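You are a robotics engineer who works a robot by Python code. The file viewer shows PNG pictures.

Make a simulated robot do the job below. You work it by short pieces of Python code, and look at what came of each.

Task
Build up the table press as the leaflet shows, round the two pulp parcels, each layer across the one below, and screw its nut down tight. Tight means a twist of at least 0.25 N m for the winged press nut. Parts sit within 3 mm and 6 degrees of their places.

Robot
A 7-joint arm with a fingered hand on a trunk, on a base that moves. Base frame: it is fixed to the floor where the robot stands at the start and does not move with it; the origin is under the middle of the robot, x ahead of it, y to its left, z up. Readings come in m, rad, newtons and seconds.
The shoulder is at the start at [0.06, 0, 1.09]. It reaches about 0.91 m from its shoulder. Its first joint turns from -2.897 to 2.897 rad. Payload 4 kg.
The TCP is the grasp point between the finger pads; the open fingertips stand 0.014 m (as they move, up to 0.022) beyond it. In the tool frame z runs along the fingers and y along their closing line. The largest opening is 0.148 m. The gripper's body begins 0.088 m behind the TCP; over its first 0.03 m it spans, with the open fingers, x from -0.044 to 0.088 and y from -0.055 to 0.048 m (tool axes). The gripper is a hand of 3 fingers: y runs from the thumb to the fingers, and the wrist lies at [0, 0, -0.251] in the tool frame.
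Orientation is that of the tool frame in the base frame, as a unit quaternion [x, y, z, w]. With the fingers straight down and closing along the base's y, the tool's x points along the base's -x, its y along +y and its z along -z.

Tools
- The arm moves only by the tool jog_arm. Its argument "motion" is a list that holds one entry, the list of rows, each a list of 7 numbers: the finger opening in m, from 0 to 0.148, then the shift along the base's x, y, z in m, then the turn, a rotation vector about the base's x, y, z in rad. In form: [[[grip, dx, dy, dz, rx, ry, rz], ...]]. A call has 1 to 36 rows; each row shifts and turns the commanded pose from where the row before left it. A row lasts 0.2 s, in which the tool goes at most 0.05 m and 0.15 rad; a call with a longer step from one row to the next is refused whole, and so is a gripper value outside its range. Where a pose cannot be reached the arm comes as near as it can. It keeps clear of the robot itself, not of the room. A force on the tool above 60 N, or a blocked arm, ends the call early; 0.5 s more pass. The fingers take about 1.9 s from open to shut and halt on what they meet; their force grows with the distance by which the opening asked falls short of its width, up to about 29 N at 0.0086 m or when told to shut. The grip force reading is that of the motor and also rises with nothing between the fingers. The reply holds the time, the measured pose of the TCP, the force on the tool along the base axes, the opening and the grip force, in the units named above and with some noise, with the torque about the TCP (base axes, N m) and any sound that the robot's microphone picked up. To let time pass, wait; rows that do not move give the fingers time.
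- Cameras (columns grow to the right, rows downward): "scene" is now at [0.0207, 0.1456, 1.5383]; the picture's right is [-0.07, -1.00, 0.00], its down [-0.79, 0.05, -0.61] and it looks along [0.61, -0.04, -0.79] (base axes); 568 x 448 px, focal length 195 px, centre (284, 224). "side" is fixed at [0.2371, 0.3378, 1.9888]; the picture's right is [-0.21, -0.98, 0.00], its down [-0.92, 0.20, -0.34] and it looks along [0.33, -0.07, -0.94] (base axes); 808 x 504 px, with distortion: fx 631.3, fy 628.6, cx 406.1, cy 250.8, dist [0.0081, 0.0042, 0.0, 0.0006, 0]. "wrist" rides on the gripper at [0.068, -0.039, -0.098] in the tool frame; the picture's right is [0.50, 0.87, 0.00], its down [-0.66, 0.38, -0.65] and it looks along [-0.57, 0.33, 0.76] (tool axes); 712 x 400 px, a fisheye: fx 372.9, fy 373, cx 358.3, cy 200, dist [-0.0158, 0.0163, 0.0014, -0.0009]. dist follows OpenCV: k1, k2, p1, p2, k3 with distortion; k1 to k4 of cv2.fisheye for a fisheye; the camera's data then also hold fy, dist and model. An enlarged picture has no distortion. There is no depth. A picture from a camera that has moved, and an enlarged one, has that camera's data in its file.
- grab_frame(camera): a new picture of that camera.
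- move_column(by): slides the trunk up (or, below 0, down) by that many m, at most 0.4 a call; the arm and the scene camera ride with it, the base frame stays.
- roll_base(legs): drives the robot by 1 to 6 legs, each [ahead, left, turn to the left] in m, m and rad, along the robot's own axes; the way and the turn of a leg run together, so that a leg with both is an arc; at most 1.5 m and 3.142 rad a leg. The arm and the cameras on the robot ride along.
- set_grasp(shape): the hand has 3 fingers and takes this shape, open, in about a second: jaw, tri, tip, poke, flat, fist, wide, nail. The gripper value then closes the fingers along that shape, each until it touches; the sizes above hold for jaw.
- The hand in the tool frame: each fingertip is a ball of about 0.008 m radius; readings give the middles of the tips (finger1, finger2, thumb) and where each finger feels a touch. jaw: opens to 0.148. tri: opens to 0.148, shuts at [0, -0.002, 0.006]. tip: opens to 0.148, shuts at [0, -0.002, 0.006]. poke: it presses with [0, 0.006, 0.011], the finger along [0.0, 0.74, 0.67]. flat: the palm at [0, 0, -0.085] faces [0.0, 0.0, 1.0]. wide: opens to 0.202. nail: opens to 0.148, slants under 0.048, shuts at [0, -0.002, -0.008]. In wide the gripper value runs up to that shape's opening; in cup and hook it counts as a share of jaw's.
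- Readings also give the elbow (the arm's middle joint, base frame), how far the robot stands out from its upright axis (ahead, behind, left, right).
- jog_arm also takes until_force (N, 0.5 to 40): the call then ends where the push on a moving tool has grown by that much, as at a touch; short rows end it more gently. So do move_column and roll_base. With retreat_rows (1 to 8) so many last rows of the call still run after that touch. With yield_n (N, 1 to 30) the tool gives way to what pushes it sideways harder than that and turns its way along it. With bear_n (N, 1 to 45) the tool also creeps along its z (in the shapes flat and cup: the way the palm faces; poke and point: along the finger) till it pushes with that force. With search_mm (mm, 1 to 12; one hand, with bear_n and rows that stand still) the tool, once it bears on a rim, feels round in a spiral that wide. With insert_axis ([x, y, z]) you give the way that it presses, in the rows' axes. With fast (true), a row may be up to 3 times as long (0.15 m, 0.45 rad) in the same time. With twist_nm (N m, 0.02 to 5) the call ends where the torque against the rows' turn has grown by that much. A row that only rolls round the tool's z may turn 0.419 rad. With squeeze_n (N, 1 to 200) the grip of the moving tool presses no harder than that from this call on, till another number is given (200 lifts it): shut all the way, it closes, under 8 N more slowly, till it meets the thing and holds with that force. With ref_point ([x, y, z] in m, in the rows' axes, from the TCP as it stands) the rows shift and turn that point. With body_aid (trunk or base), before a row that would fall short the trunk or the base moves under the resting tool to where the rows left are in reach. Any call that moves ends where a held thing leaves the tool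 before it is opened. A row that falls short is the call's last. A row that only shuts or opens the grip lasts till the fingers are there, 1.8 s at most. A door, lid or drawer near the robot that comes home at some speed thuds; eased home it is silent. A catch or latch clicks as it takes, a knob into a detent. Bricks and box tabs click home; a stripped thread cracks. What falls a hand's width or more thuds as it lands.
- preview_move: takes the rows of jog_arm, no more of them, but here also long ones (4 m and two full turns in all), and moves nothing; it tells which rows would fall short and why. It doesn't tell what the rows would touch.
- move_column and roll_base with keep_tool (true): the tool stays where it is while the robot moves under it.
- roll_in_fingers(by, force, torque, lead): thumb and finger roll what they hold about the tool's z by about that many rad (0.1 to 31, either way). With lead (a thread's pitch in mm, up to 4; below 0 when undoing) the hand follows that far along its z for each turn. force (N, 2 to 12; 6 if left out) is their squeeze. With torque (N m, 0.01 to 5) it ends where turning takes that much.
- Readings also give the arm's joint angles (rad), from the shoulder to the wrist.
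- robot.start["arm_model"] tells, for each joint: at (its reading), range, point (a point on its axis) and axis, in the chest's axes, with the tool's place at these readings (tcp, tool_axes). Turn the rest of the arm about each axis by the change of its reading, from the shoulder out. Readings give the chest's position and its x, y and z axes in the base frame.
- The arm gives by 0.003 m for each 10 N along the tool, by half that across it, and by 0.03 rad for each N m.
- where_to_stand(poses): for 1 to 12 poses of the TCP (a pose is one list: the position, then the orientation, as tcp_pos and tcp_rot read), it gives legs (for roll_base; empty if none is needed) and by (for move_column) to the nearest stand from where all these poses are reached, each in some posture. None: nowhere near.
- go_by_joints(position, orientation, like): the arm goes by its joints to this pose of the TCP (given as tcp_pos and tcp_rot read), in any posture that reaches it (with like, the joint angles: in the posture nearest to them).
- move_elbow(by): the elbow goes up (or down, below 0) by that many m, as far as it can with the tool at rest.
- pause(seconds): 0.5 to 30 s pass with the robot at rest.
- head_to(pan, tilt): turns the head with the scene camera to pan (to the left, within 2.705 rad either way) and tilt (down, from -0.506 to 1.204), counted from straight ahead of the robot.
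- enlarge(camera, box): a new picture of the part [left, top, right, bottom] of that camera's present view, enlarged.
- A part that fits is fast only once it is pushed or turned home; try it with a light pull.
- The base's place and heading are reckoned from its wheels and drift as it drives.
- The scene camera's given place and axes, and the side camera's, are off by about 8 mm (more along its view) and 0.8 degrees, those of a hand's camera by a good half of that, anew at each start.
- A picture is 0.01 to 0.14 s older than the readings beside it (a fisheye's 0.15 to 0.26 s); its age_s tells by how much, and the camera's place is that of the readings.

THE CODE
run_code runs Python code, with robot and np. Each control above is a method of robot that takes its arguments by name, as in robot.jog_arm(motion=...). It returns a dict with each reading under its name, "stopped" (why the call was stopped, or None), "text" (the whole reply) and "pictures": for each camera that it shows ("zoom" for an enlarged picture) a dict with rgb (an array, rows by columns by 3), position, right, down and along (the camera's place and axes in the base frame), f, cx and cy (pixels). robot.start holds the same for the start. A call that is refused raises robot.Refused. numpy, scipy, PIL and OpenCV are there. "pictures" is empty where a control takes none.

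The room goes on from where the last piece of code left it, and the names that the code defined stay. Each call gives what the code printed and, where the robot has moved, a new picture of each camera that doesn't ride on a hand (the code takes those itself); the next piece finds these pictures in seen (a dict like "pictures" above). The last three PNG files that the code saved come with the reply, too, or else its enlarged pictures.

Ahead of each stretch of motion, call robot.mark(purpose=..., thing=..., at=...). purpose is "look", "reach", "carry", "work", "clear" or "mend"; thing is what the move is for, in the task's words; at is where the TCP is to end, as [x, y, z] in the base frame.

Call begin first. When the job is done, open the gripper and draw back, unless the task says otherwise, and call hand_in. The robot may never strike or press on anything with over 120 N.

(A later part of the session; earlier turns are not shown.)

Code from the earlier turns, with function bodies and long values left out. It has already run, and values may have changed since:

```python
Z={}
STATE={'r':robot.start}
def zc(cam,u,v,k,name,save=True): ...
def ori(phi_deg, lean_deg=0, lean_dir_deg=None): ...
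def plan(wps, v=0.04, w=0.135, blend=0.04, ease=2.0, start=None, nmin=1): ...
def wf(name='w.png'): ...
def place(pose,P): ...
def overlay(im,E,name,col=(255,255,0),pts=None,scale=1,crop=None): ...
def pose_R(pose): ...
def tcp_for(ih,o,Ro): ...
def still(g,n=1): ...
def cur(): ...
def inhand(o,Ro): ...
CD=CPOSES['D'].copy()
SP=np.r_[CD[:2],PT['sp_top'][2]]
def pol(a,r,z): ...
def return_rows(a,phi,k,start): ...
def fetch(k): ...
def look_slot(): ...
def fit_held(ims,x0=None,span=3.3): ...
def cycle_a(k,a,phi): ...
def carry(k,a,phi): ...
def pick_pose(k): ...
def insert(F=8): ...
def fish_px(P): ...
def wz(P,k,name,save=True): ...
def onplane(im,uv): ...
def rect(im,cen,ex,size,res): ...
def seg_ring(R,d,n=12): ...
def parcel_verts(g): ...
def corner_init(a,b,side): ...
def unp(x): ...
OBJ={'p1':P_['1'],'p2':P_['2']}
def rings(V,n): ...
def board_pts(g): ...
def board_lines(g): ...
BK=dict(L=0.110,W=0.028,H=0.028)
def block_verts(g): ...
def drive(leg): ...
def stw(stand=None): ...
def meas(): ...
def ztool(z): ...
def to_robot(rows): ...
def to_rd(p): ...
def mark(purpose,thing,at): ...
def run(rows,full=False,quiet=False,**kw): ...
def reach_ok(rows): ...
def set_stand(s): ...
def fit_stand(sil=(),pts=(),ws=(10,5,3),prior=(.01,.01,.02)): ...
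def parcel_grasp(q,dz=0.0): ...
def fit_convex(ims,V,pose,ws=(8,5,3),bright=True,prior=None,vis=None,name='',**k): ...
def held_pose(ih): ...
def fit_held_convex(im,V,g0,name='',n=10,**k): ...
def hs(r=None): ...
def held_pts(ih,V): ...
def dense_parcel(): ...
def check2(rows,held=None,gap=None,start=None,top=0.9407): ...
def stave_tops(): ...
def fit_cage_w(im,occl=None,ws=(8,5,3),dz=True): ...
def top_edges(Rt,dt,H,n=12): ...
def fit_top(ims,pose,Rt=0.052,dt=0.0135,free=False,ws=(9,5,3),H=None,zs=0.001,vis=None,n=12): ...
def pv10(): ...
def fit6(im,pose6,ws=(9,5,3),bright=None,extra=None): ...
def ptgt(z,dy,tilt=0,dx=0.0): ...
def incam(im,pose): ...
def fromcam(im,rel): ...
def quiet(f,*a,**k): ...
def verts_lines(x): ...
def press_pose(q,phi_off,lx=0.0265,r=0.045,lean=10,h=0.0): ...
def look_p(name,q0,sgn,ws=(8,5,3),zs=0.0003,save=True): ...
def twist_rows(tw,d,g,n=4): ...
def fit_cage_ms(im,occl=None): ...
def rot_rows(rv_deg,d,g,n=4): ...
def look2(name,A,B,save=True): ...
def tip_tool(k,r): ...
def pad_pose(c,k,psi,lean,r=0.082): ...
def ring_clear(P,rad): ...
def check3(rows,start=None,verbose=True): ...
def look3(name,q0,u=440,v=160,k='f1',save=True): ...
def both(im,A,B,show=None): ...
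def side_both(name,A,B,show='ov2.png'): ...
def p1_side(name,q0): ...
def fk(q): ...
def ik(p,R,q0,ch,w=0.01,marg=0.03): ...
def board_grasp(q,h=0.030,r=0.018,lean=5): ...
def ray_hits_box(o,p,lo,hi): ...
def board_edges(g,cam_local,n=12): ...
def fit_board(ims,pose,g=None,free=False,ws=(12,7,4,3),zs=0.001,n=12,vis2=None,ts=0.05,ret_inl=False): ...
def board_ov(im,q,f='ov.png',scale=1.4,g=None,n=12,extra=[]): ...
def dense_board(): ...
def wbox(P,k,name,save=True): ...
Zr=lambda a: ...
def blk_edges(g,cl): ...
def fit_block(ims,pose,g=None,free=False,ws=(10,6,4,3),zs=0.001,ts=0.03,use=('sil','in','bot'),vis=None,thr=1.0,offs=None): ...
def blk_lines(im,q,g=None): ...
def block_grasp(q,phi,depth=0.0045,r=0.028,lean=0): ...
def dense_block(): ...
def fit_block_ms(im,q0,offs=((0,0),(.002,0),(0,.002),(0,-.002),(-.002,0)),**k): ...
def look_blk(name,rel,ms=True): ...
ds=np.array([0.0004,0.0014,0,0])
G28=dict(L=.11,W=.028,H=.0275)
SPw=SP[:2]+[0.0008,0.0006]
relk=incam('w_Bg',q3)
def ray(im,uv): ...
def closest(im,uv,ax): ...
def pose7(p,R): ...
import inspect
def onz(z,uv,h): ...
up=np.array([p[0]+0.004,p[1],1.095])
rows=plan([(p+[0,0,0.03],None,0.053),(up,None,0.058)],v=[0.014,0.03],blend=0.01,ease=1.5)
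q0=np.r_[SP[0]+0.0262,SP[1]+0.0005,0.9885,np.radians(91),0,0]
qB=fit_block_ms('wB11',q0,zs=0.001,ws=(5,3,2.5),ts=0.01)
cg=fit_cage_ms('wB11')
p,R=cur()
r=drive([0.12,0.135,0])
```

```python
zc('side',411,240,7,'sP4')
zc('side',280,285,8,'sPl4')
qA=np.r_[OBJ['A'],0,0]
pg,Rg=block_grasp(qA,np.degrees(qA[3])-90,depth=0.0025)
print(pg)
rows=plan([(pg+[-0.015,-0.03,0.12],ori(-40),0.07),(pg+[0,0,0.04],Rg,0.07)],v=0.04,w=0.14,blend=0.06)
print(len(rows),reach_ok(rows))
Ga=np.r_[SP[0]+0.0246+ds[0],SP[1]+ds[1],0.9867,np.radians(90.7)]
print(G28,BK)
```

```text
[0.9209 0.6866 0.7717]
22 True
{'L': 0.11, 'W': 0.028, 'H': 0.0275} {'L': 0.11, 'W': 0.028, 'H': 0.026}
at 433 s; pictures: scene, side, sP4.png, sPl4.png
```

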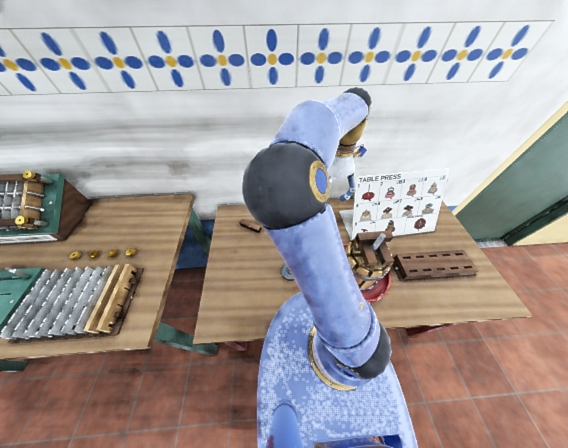

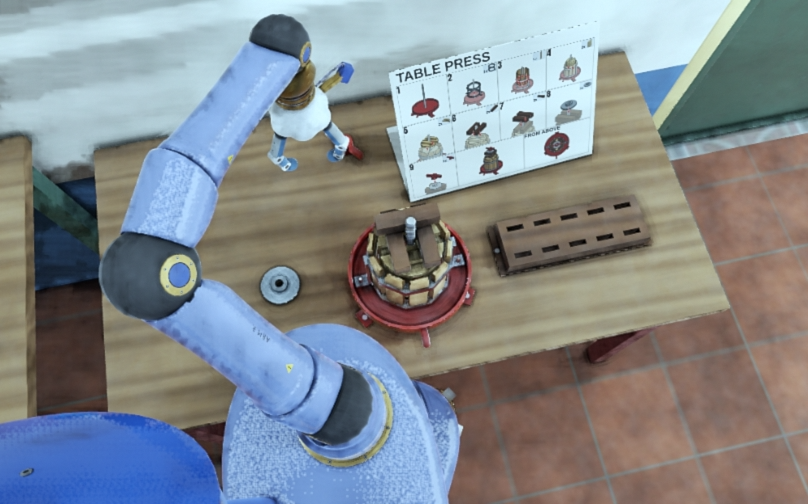

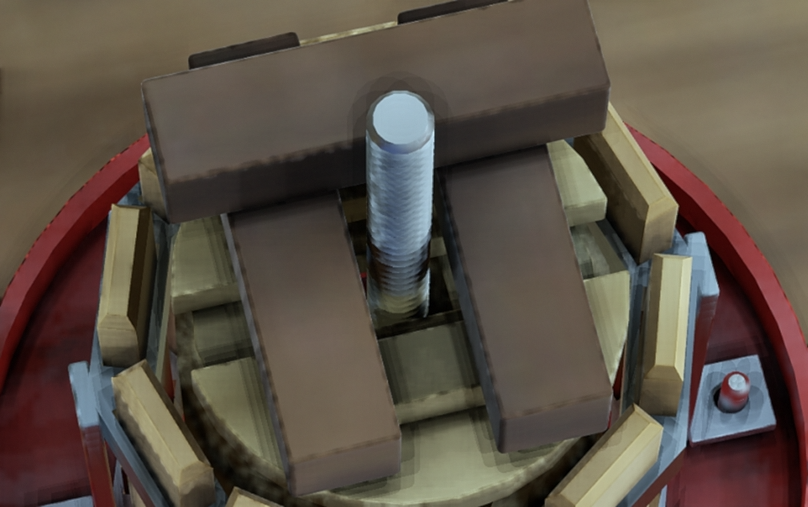

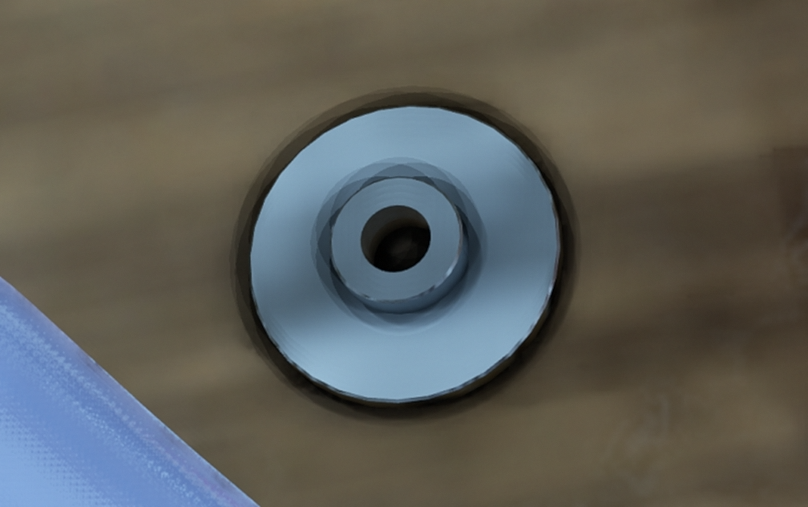

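```python
mark('reach','upper block (near side)',pg)
r=run(rows)
zc('wrist',356,130,1.7,'wA1',save=False)
q=fit_block_ms('wA1',qA,offs=((0,0),(.003,0),(0,.003),(0,-.003),(-.003,0)),zs=0.001,ws=(10,6,4,3),ts=0.01)
overlay('wA1',blk_lines('wA1',q),'ov.png',scale=1.4); print(q[:3]-qA[:3])
```

```text
t 438.1 stop None | tcp [0.9197 0.6847 0.8108] phi -30.25 zaxis [-0.0017 -0.001  -1.    ] | F [-0.7, -0.3, -0.2] M [-0.02, -0.01, 0.01] gap 0.0697 gf 0.0
wA1 [0.917  0.6877 0.7441] [60.09  0.7  -3.53] inl 119 [55, 91, 108, 107, 84, 82, 117, 119, 93, 90]
[ 0.0022 -0.0024  0.0016]
at 438 s; pictures: scene, side, ov.png
```

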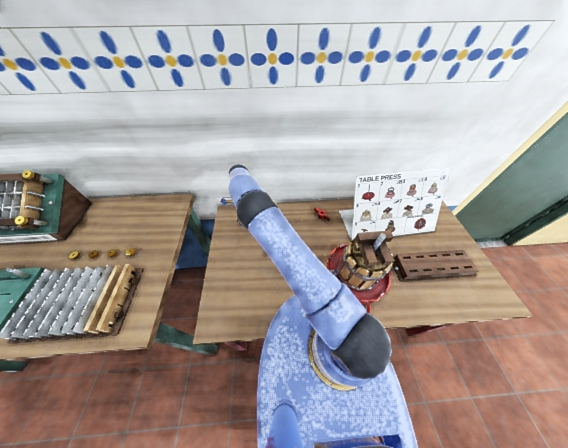

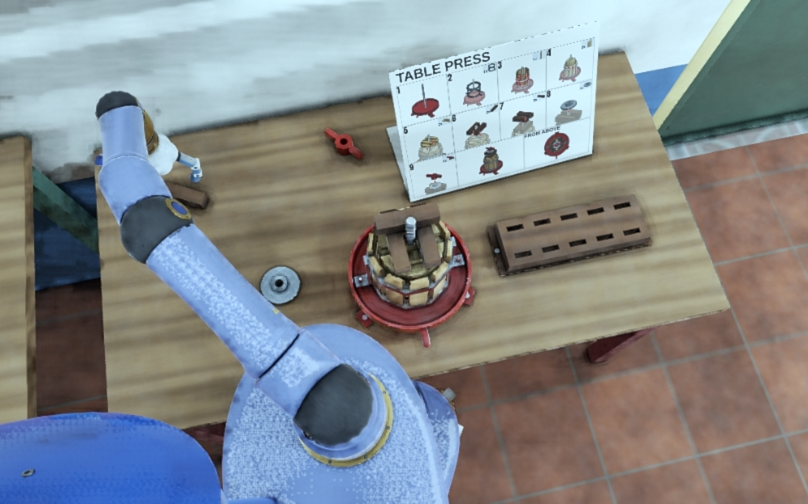

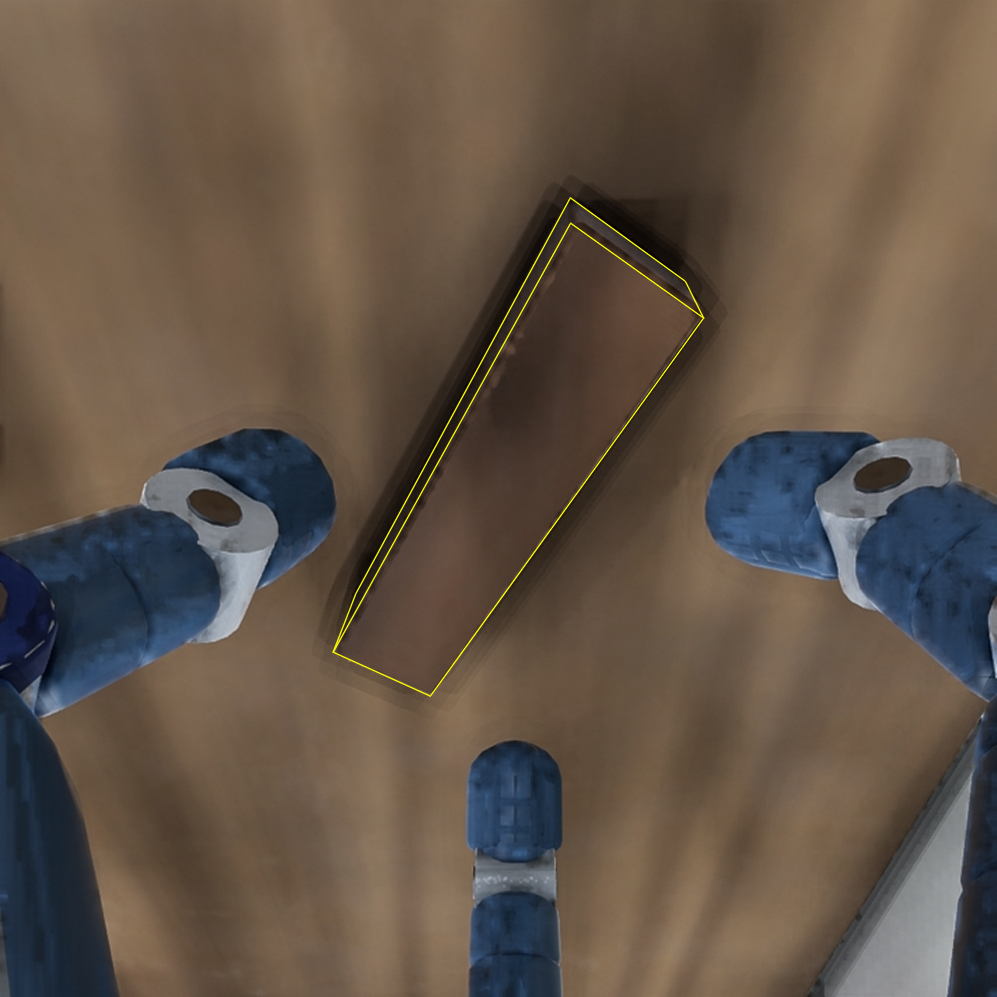

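```python
q4=fit_block_ms('wA1',np.r_[q[:2],0.7435,q[3]],zs=0.0003,ws=(6,4,3))
qA=np.r_[q4[:4],0,0]; qA[2]=0.7435
pg,Rg=block_grasp(qA,np.degrees(qA[3])-90,depth=0.003); print(pg)
mark('reach','upper block (near side)',pg)
r=run(plan([(pg,Rg,0.060)],v=0.014,ease=1.5)); print(meas()[0]-pg)
zc('wrist',356,130,1.7,'wA2',save=False)
q=fit_block_ms('wA2',qA,zs=0.002,ws=(6,4,3),ts=0.01)
overlay('wA2',blk_lines('wA2',q),'ov.png',scale=1.4); print(q[:3]-qA[:3]); print(block_grasp(q,np.degrees(q[3])-90,depth=0.003)[0]-meas()[0])
```

```text
wA1 [0.9171 0.6872 0.7407] [59.81] inl 98 [97, 98, 62, 65, 63, 88, 94, 81, 75, 82]
[0.9231 0.6836 0.7722]
t 439.4 stop None | tcp [0.9194 0.6809 0.7718] phi -30.41 zaxis [-0.0017 -0.001  -1.    ] | F [0.0, 0.1, -1.0] M [-0.02, -0.01, -0.03] gap 0.0593 gf 0.1
[-0.002   0.0013 -0.0004]
wA2 [0.9152 0.687  0.7409] [59.7  -1.55  1.26] inl 105 [78, 81, 70, 79, 76, 88, 58, 63, 105, 77]
[-0.0018 -0.0002 -0.0026]
[ 0.0007 -0.0009 -0.0022]
at 439 s; pictures: scene, side, ov.png
```

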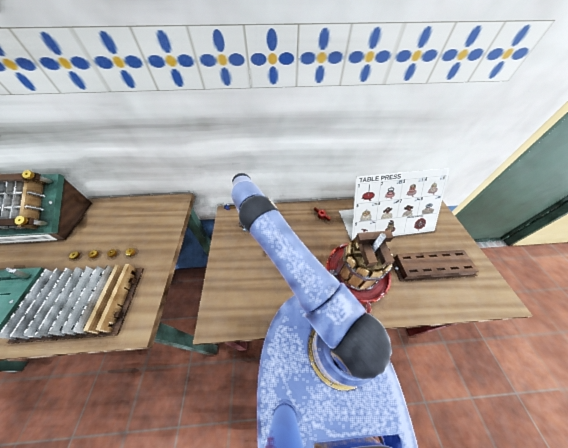

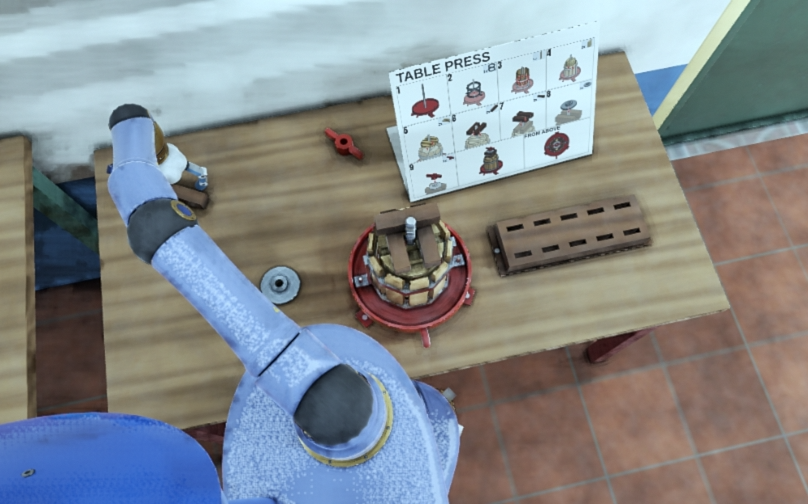

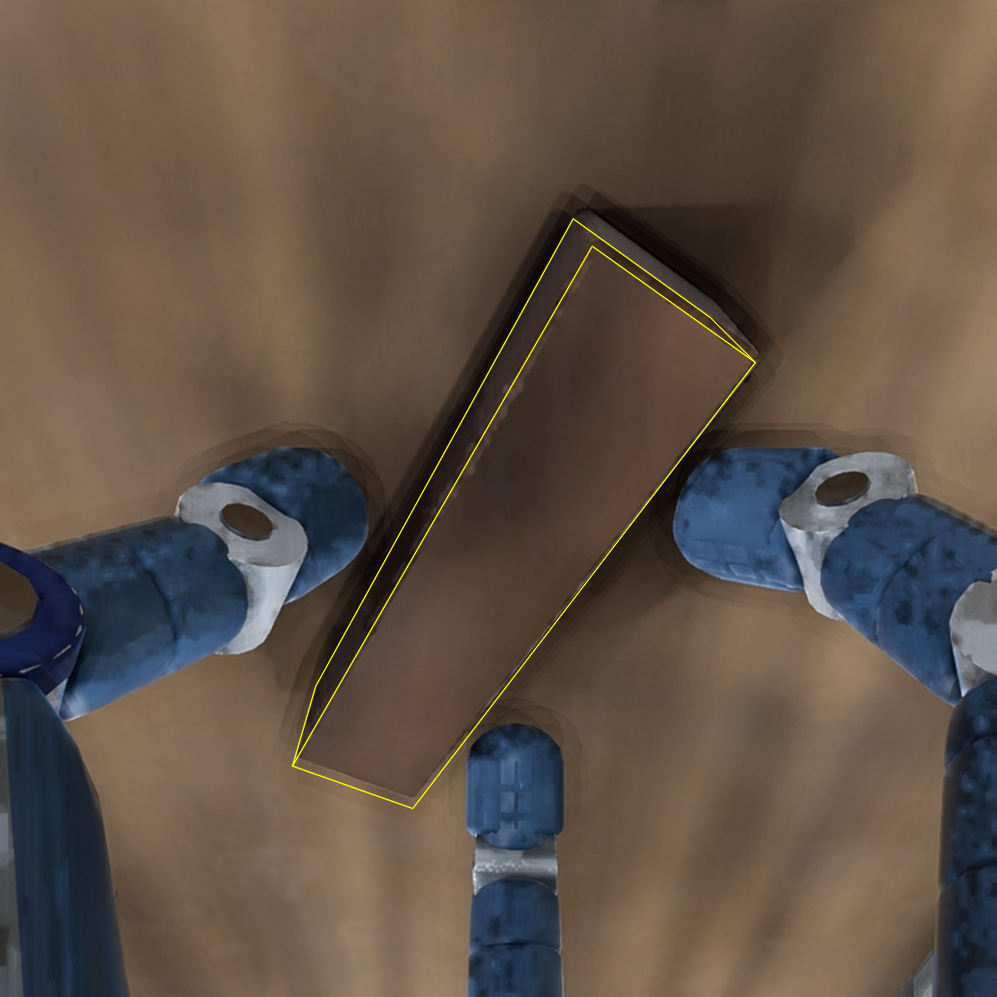

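```python
ax=np.array([np.cos(qA[3]),np.sin(qA[3])])
q=fit_block_ms('wA2',q,offs=[tuple(a*ax) for a in (0,0.0015,0.003,0.0045)],zs=0.002,ws=(6,4,3),ts=0.01)
q2=fit_block_ms('wA2',np.r_[q[:2],q[2]-0.002,q[3],0,0],offs=[tuple(a*ax) for a in (-0.001,0,0.0015,0.003)],zs=0.002,ws=(6,4,3),ts=0.005)
overlay('wA2',blk_lines('wA2',q),'ov.png',scale=1.4)
pm,Rm=meas()
for qq in (q,q2): print('top centre in tool',Rm.inv().apply(place(qq,[0,0,BK['H']])-pm))
qb=fromcam('wB9',relk); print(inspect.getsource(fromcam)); print(Z['wB9']['tcp'], place(qb,[0,0,BK['H']]))
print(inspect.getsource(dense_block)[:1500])
```

```text
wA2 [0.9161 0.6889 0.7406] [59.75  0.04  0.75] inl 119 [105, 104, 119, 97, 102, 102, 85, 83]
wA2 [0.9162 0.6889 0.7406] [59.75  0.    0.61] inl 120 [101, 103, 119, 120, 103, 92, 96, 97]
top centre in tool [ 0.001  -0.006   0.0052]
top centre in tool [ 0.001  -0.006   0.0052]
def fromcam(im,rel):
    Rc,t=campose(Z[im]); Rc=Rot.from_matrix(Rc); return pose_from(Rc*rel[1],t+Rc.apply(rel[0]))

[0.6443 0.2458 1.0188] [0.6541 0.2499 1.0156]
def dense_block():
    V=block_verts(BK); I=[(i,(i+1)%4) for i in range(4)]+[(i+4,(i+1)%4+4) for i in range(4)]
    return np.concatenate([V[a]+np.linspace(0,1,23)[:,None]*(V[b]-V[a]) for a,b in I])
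at 439 s; pictures: ov.png
```

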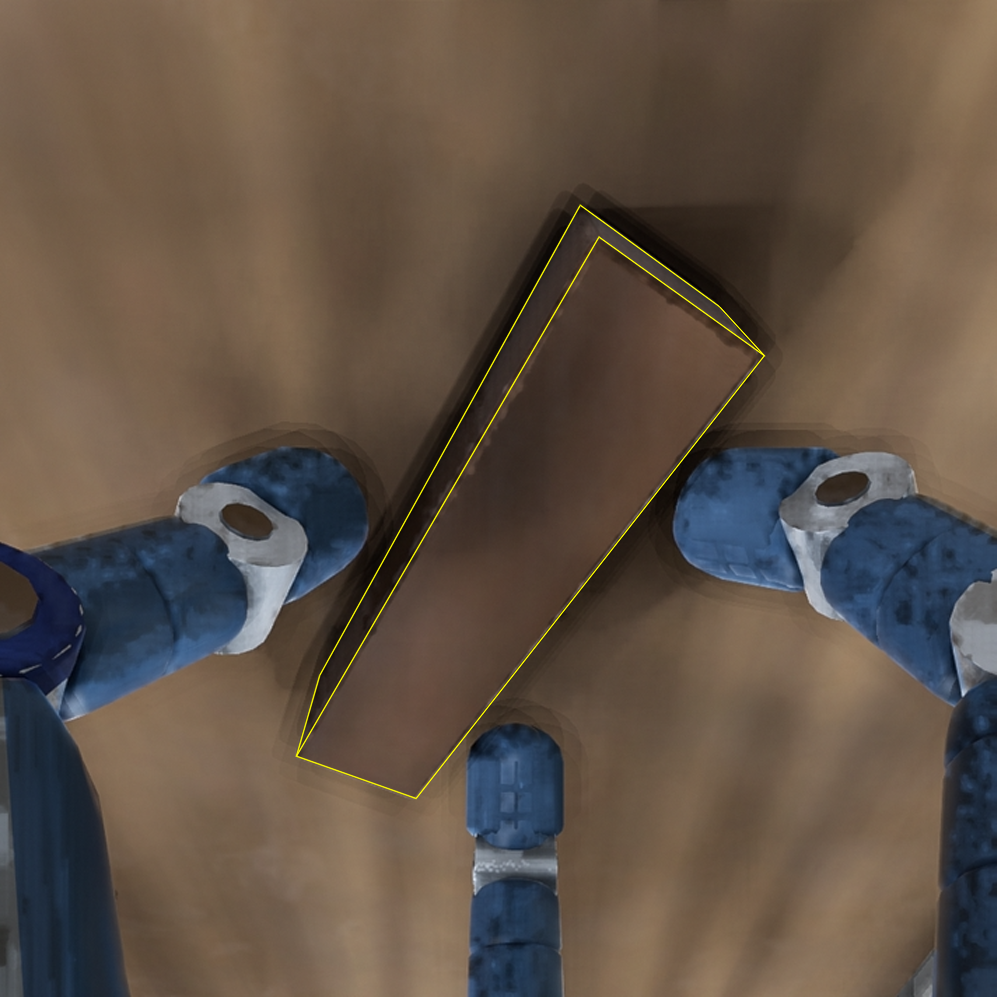

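```python
p,R=cur(); tgt=p+[0.0005,0,-0.0023]
r=run([[0.058,0.00025,0,-0.00115,0,0,0]]*2+still(0.033,4),quiet=True,squeeze_n=3.5); STATE['est']=(tgt,R); hs()
zc('wrist',356,130,1.7,'wA3',save=False)
q=fit_block_ms('wA3',q,offs=[tuple(a*ax) for a in (0,0.0015,-0.0015)],zs=0.002,ws=(6,4,3),ts=0.01)
overlay('wA3',blk_lines('wA3',q),'ov.png',scale=1.4)
pm,Rm=meas(); print('top centre in tool',Rm.inv().apply(place(q,[0,0,BK['H']])-pm)); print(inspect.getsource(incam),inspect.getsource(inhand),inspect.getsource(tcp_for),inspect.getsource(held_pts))
```

```text
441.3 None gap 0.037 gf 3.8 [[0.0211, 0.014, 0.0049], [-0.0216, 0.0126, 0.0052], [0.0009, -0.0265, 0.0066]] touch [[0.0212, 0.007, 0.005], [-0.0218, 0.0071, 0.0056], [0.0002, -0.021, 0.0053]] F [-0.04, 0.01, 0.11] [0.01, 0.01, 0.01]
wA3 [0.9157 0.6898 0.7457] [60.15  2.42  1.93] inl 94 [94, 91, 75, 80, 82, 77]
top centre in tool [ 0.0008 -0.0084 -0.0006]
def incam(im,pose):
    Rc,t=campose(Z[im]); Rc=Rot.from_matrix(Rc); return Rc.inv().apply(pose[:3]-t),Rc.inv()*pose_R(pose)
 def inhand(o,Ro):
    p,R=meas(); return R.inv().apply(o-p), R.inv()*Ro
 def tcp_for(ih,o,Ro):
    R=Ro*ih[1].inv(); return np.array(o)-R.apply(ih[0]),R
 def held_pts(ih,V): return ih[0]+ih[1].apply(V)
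at 441 s; pictures: scene, side, ov.png
```

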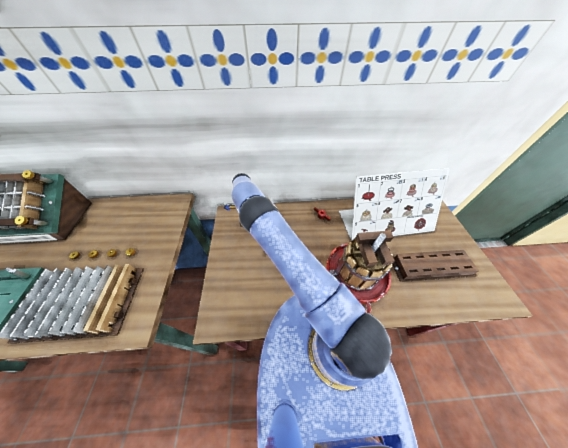

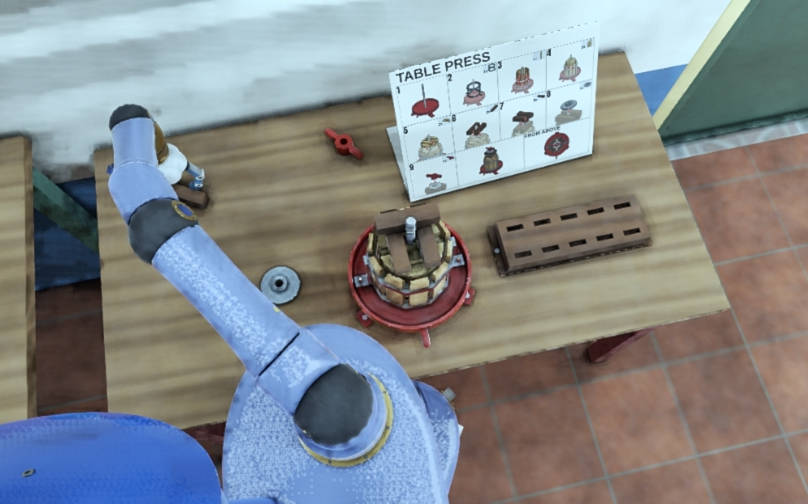

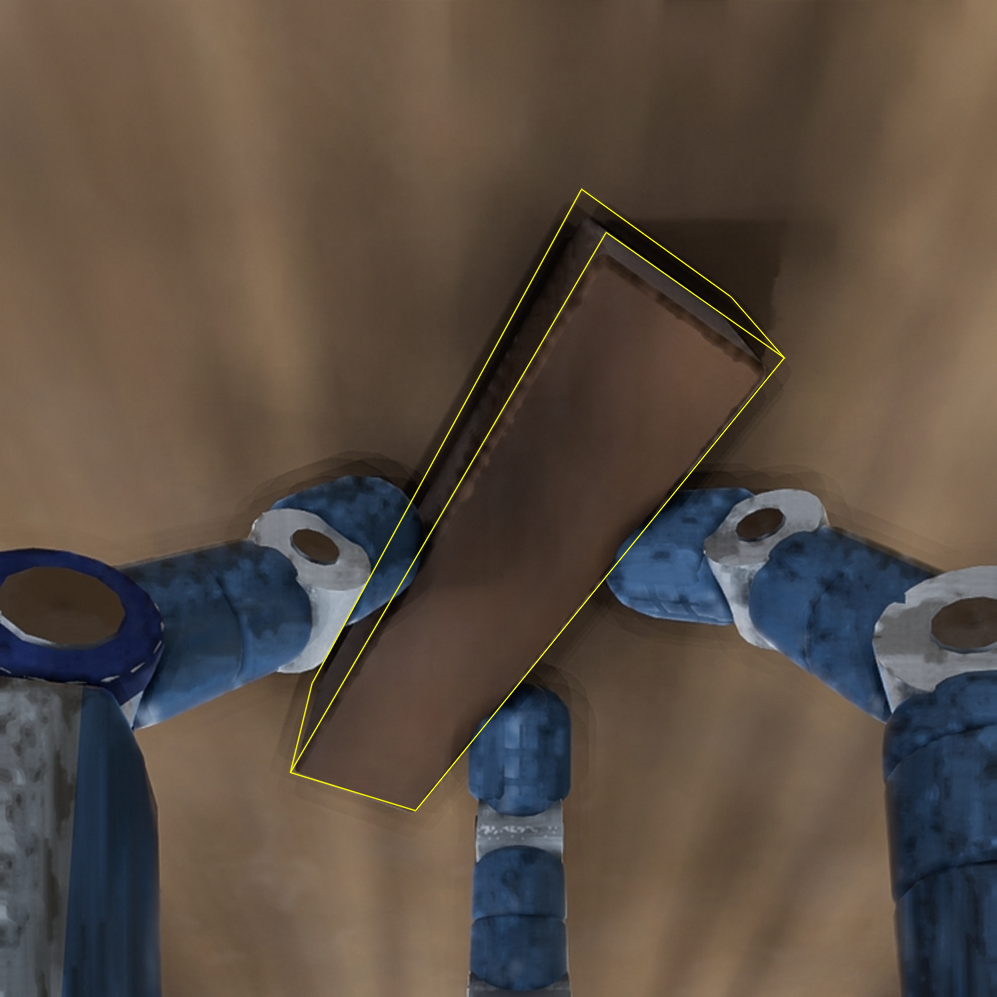

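```python
pm,Rm=meas(); best=[]
for dx in (-0.002,-0.001,0,0.001):
  for dz in (0.002,0.003,0.004):
    c=pm+Rm.apply([dx,-0.007,dz])-[0,0,BK['H']]
    qq,_,inl=quiet(fit_block,['wA3'],np.r_[c,np.radians(59.75),0,0],zs=0.001,ws=(4,3,2.5),ts=0.01)
    best.append((inl,qq)); print(inl,Rm.inv().apply(place(qq,[0,0,BK['H']])-pm),np.degrees(qq[3:]).round(1))
q=max(best,key=lambda a:a[0])[1]
overlay('wA3',blk_lines('wA3',q),'ov.png',scale=1.4)
```

```text
97 [-0.0015 -0.007   0.0027] [59.6  0.   0.6]
98 [-0.0015 -0.0069  0.0027] [59.6  0.   0.6]
98 [-0.0015 -0.0069  0.0027] [59.6  0.   0.6]
97 [-0.0015 -0.007   0.0027] [59.6  0.   0.6]
98 [-0.0015 -0.007   0.0027] [59.6 -0.   0.6]
99 [-0.0015 -0.0069  0.0027] [59.6  0.   0.6]
87 [ 0.0005 -0.0072  0.0008] [59.8  0.1  0.5]
82 [ 0.0003 -0.007   0.003 ] [59.6  0.2  0.4]
87 [ 0.0003 -0.007   0.003 ] [59.5  0.2  0.4]
76 [ 0.001  -0.0067  0.0035] [59.9  0.5  0.5]
69 [ 0.0013 -0.0069  0.0031] [59.5 -0.2  0.8]
70 [ 0.0013 -0.0068  0.0032] [59.5 -0.1  0.8]
at 441 s; pictures: ov.png
```

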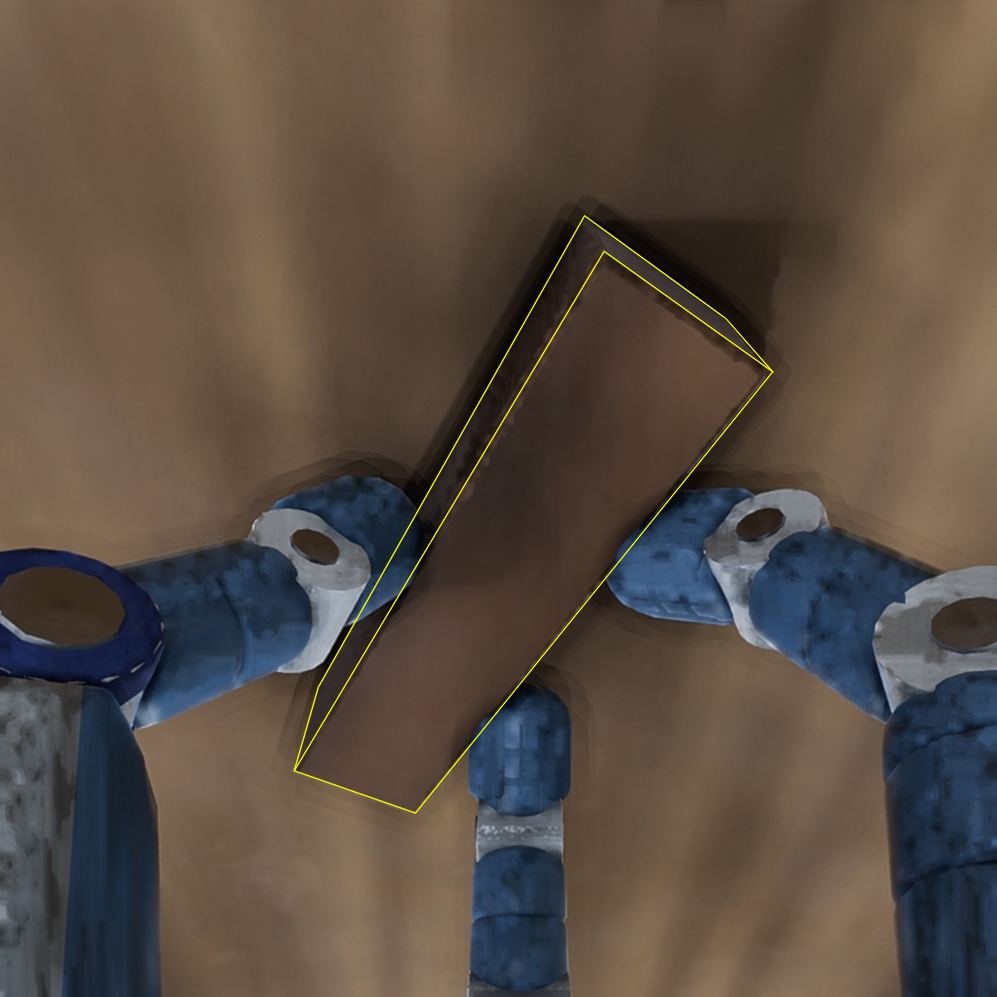

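```python
q[4:]=0; relk=incam('wA3',q); ih=inhand(q[:3],pose_R(q)); H=held_pts(ih,dense_block())
seat=np.r_[SPw[0]-0.0246,SPw[1]-0.0003,0.9885]
pt,Rt=tcp_for(ih,seat,Zr(90.7)); print(pt,SPw)
p,R=cur()
hov=pt+[-0.006,0,0.016]
rows=plan([(p+[-0.004,-0.004,0.05],None,0.033),(np.array([0.72,0.46,1.07]),ori(-12),0.033),(pt+[-0.012,0.0,0.085],Rt,0.033),(hov,Rt,0.033)],v=[0.02,0.04,0.036,0.018],w=0.12,blend=[0.03,0.1,0.03],ease=2)
o=check2(rows,H,gap=0.039,top=0.9867); print(reach_ok(rows)); print(o[-10:].round(4))
```

```text
[0.6108 0.2519 1.0172] [0.6282 0.2505]
24 rows; least hand-spindle, hand-stack, held-spindle, held-stack [0.0072 0.0328 0.0078 0.0178] at [23 23 23 23]
True
[[0.1201 0.0937 0.09   0.0645]
 [0.0908 0.086  0.0559 0.0651]
 [0.0613 0.086  0.0245 0.0706]
 [0.0378 0.0905 0.013  0.0754]
 [0.0328 0.0951 0.0161 0.0801]
 [0.0258 0.0863 0.0135 0.0714]
 [0.0128 0.0686 0.0109 0.0536]
 [0.0078 0.0507 0.0094 0.0357]
 [0.0073 0.0373 0.0082 0.0223]
 [0.0072 0.0328 0.0078 0.0178]]
at 441 s; pictures: scene, side
```

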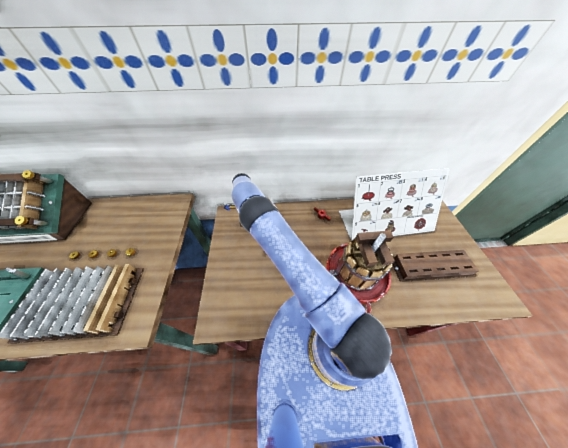

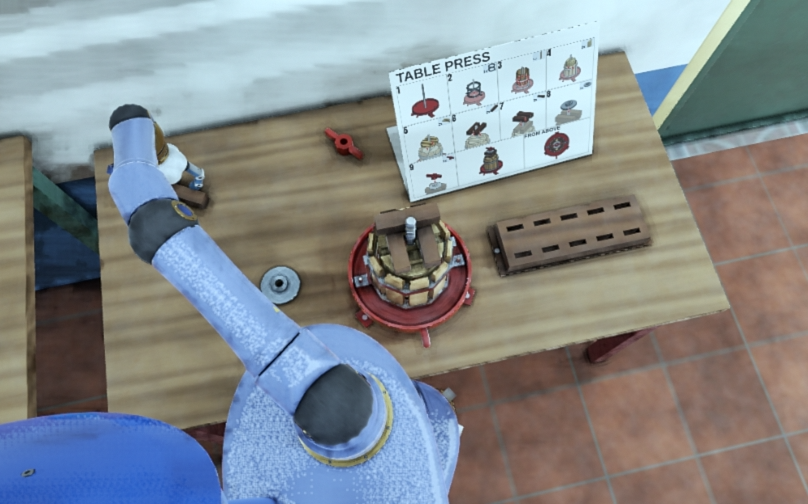

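```python
rows=plan([(p+[-0.004,-0.004,0.05],None,0.033),(np.array([0.71,0.46,1.075]),ori(-12),0.033),(pt+[-0.014,0.0,0.092],Rt,0.033),(hov,Rt,0.033)],v=[0.02,0.04,0.034,0.017],w=0.12,blend=[0.03,0.1,0.03],ease=2)
o=check2(rows,H,gap=0.039,top=0.9867)
mark('carry','upper block (near side)',pt)
r=run(rows); hs(); print(meas()[0]-hov)
q,rl=look_blk('wA4',relk)
```

```text
26 rows; least hand-spindle, hand-stack, held-spindle, held-stack [0.0072 0.0328 0.0078 0.0178] at [25 25 25 25]
t 447.0 stop None | tcp [0.6019 0.2485 1.0334] phi 0.81 zaxis [ 0.0043 -0.0014 -1.    ] | F [0.0, 0.1, -0.6] M [-0.01, 0.0, 0.0] gap 0.037 gf 3.5
447.0 None gap 0.037 gf 3.5 [[0.0212, 0.0122, 0.0044], [-0.0221, 0.0123, 0.0048], [0.0003, -0.0284, 0.0056]] touch [[0.0209, 0.0064, 0.0043], [-0.0219, 0.006, 0.0052], [0.0003, -0.0227, 0.0064]] F [0.0, 0.1, -0.6] [-0.01, 0.0, 0.0]
[-0.0003 -0.      0.0002]
wA4 frame seen - model [-0.0001 -0.001   0.0035 -0.001 ] inl 50
wA4 inl 100 rel [-0.0303  0.0019  1.0014] angles [90.87  0.45 -2.11]
at 447 s; pictures: scene, side, ov.png
```

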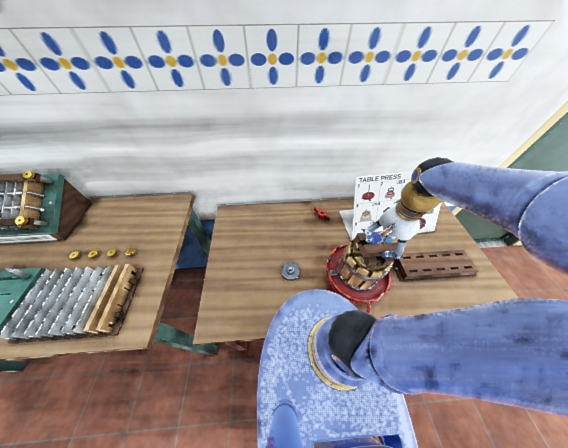

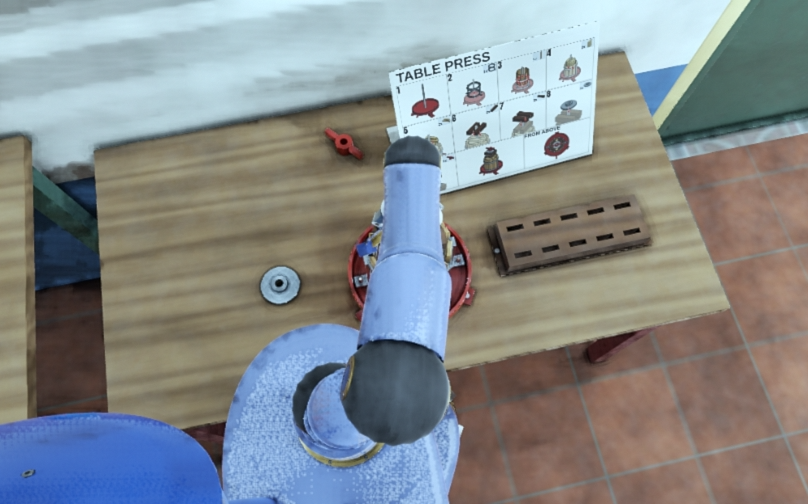

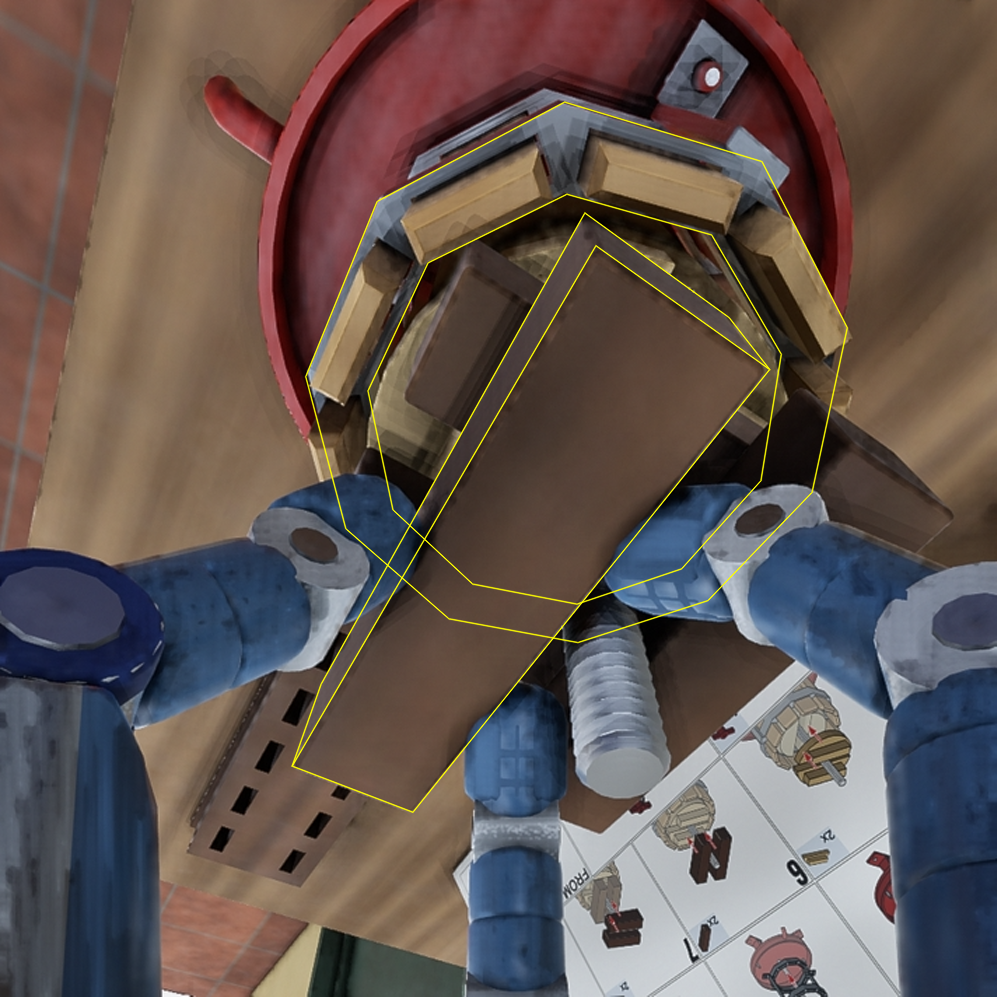

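```python
p,R=cur(); tgt=p+[0.0052,-0.0022,-0.0110]
r=run(plan([(tgt,None,0.033)],v=0.0045,ease=1.5)+still(0.033,1),quiet=True); hs(); print(meas()[0]-tgt)
q,rl=look_blk('wA5',relk)
```

```text
448.4 None gap 0.037 gf 3.8 [[0.0212, 0.0122, 0.0044], [-0.0221, 0.0123, 0.0048], [0.0003, -0.0284, 0.0056]] touch [[0.0209, 0.0069, 0.0051], [-0.0215, 0.0051, 0.0049], [-0.0002, -0.0219, 0.0061]] F [0.4, -0.5, -0.3] [0.0, -0.02, 0.0]
[0.0006 0.0006 0.0007]
wA5 frame seen - model [-0.0003  0.0002 -0.0002 -0.0009] inl 50
wA5 inl 100 rel [-0.0245 -0.0004  0.9956] angles [90.83  0.46 -1.98]
at 448 s; pictures: scene, side, ov.png
```

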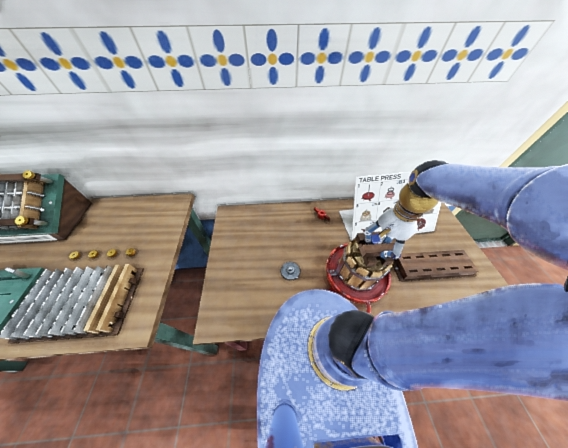

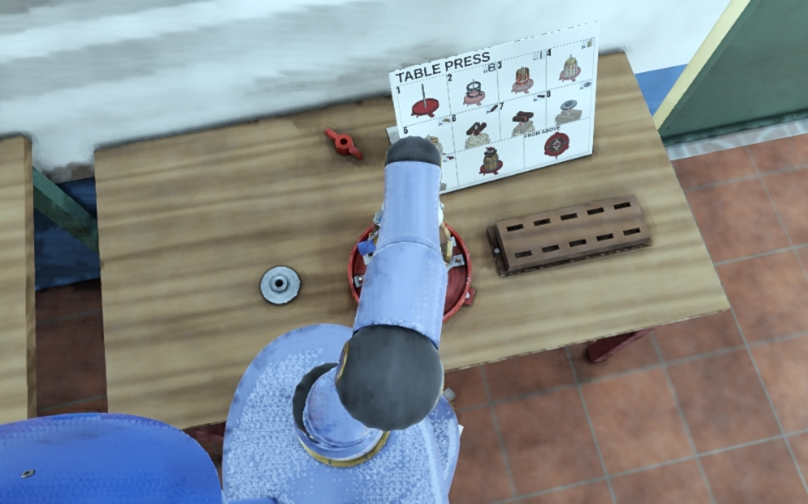

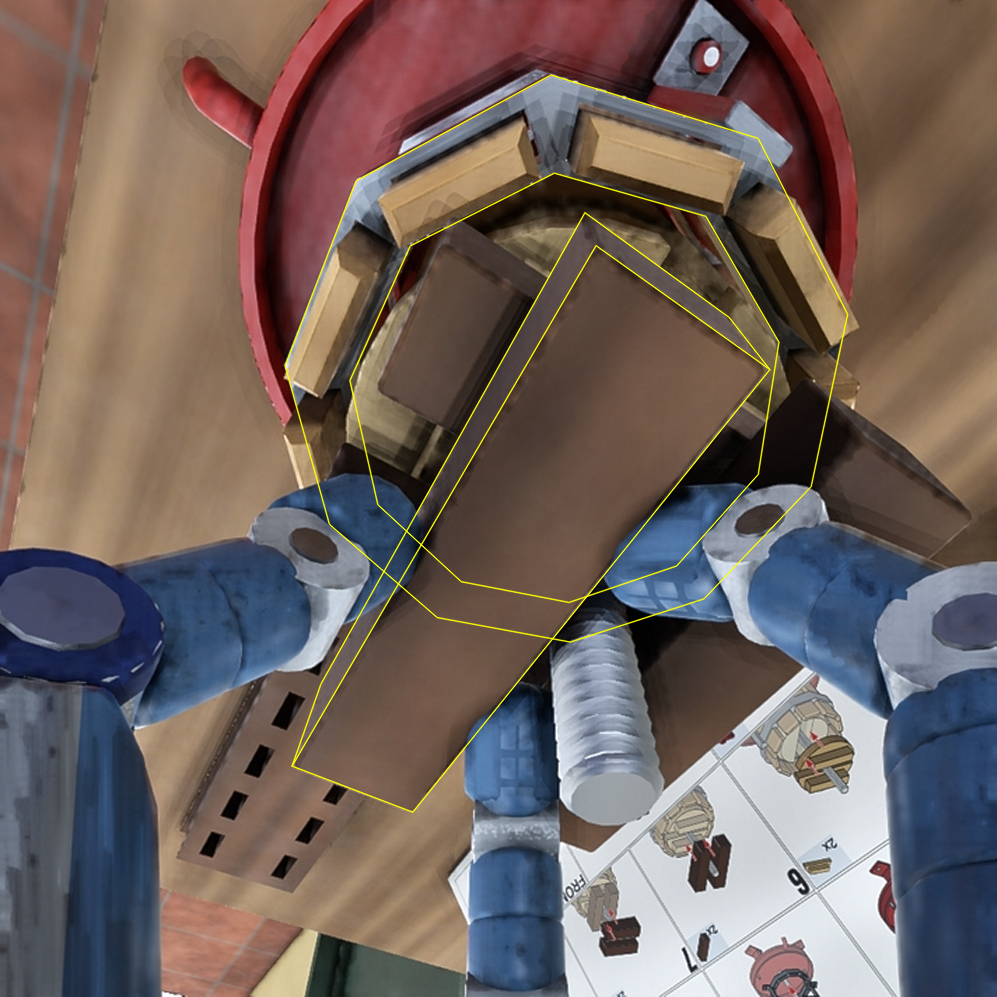

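```python
p,R=cur(); tgt=p+[0,0,-0.0062]
r=run(plan([(tgt,None,0.033)],v=0.0025,ease=1.0)+still(0.033,2),quiet=True); hs(); print(meas()[0]-tgt)
q,rl=look_blk('wA6',relk)
```

```text
449.6 None gap 0.0371 gf 4.0 [[0.0212, 0.0122, 0.0044], [-0.0221, 0.0123, 0.0048], [0.0003, -0.0284, 0.0056]] touch [[0.021, 0.0059, 0.0053], [-0.0208, 0.0062, 0.005], [0.0001, -0.0217, 0.0062]] F [0.2, -0.2, -0.23] [0.01, -0.01, 0.0]
[ 0.0011 -0.0005 -0.0007]
wA6 frame seen - model [-0.0013 -0.0006  0.0001 -0.0008] inl 58
wA6 inl 106 rel [-0.0237 -0.0006  0.9887] angles [90.95 -0.   -1.94]
at 450 s; pictures: scene, side, ov.png
```

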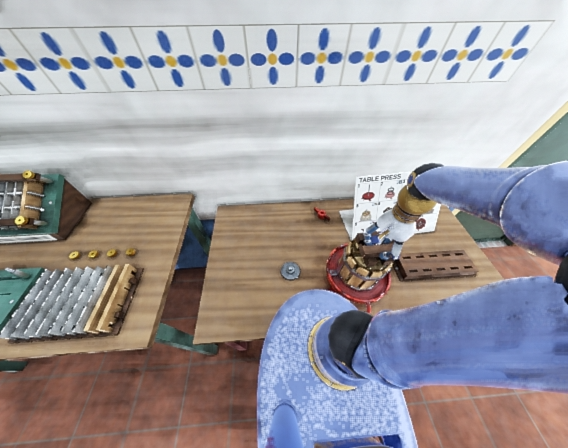

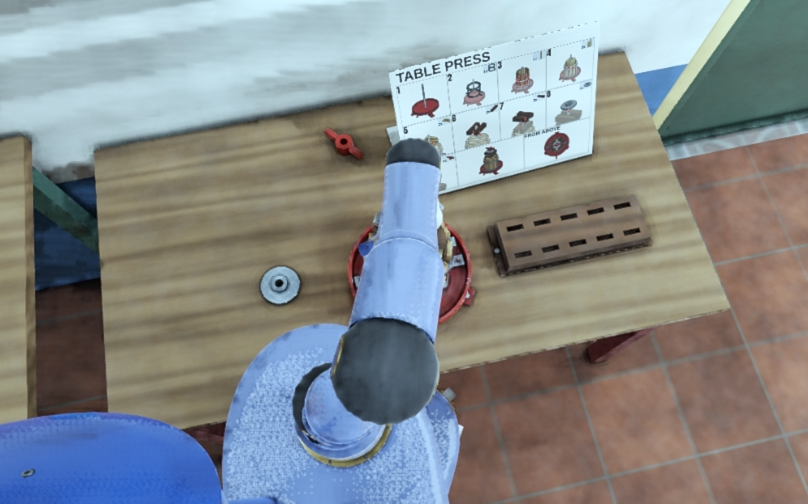

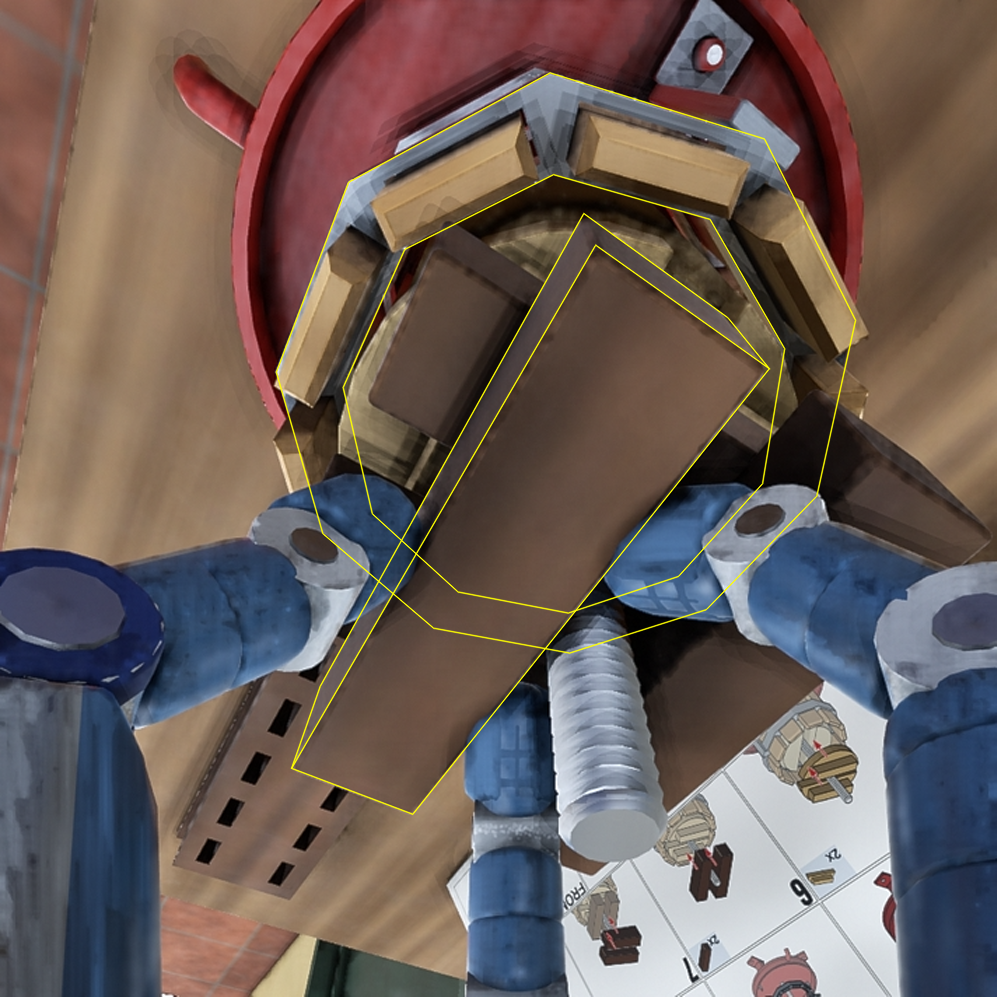

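```python
p,R=cur(); tgt=p+[-0.0006,0,-0.0005]
r=run(plan([(tgt,None,0.033)],v=0.0025,ease=1.0)+still(0.033,1),quiet=True); hs()
q,rl=look_blk('wA7',relk)
if abs(rl[0]+0.0246)<0.0012 and abs(rl[1]+0.0006)<0.0012:
    p,R=cur(); up=p+[0,0,0.07]
    mark('clear','upper block (near side)',up)
    r=run(still(0.047,2),quiet=True); hs()
    zc('wrist',356,130,1.7,'wA8')
```

```text
450.1 None gap 0.0371 gf 3.3 [[0.0212, 0.0122, 0.0044], [-0.0221, 0.0123, 0.0048], [0.0003, -0.0284, 0.0056]] touch [[0.0208, 0.0059, 0.005], [-0.0228, 0.0058, 0.0044], [0.0002, -0.0221, 0.0058]] F [-0.1, 0.0, 0.2] [-0.03, 0.03, -0.01]
wA7 frame seen - model [-0.001   0.0009 -0.0003 -0.0009] inl 58
wA7 inl 102 rel [-0.0238 -0.0007  0.9884] angles [91.01  0.02 -2.06]
451.6 None gap 0.0475 gf 0.1 [[0.027, 0.0158, 0.0062], [-0.0269, 0.016, 0.0062], [-0.0004, -0.0323, 0.0068]] touch None F [0.27, 0.05, 0.06] [-0.01, 0.0, -0.01]
at 452 s; pictures: scene, side, ov.png, wA8.png
```

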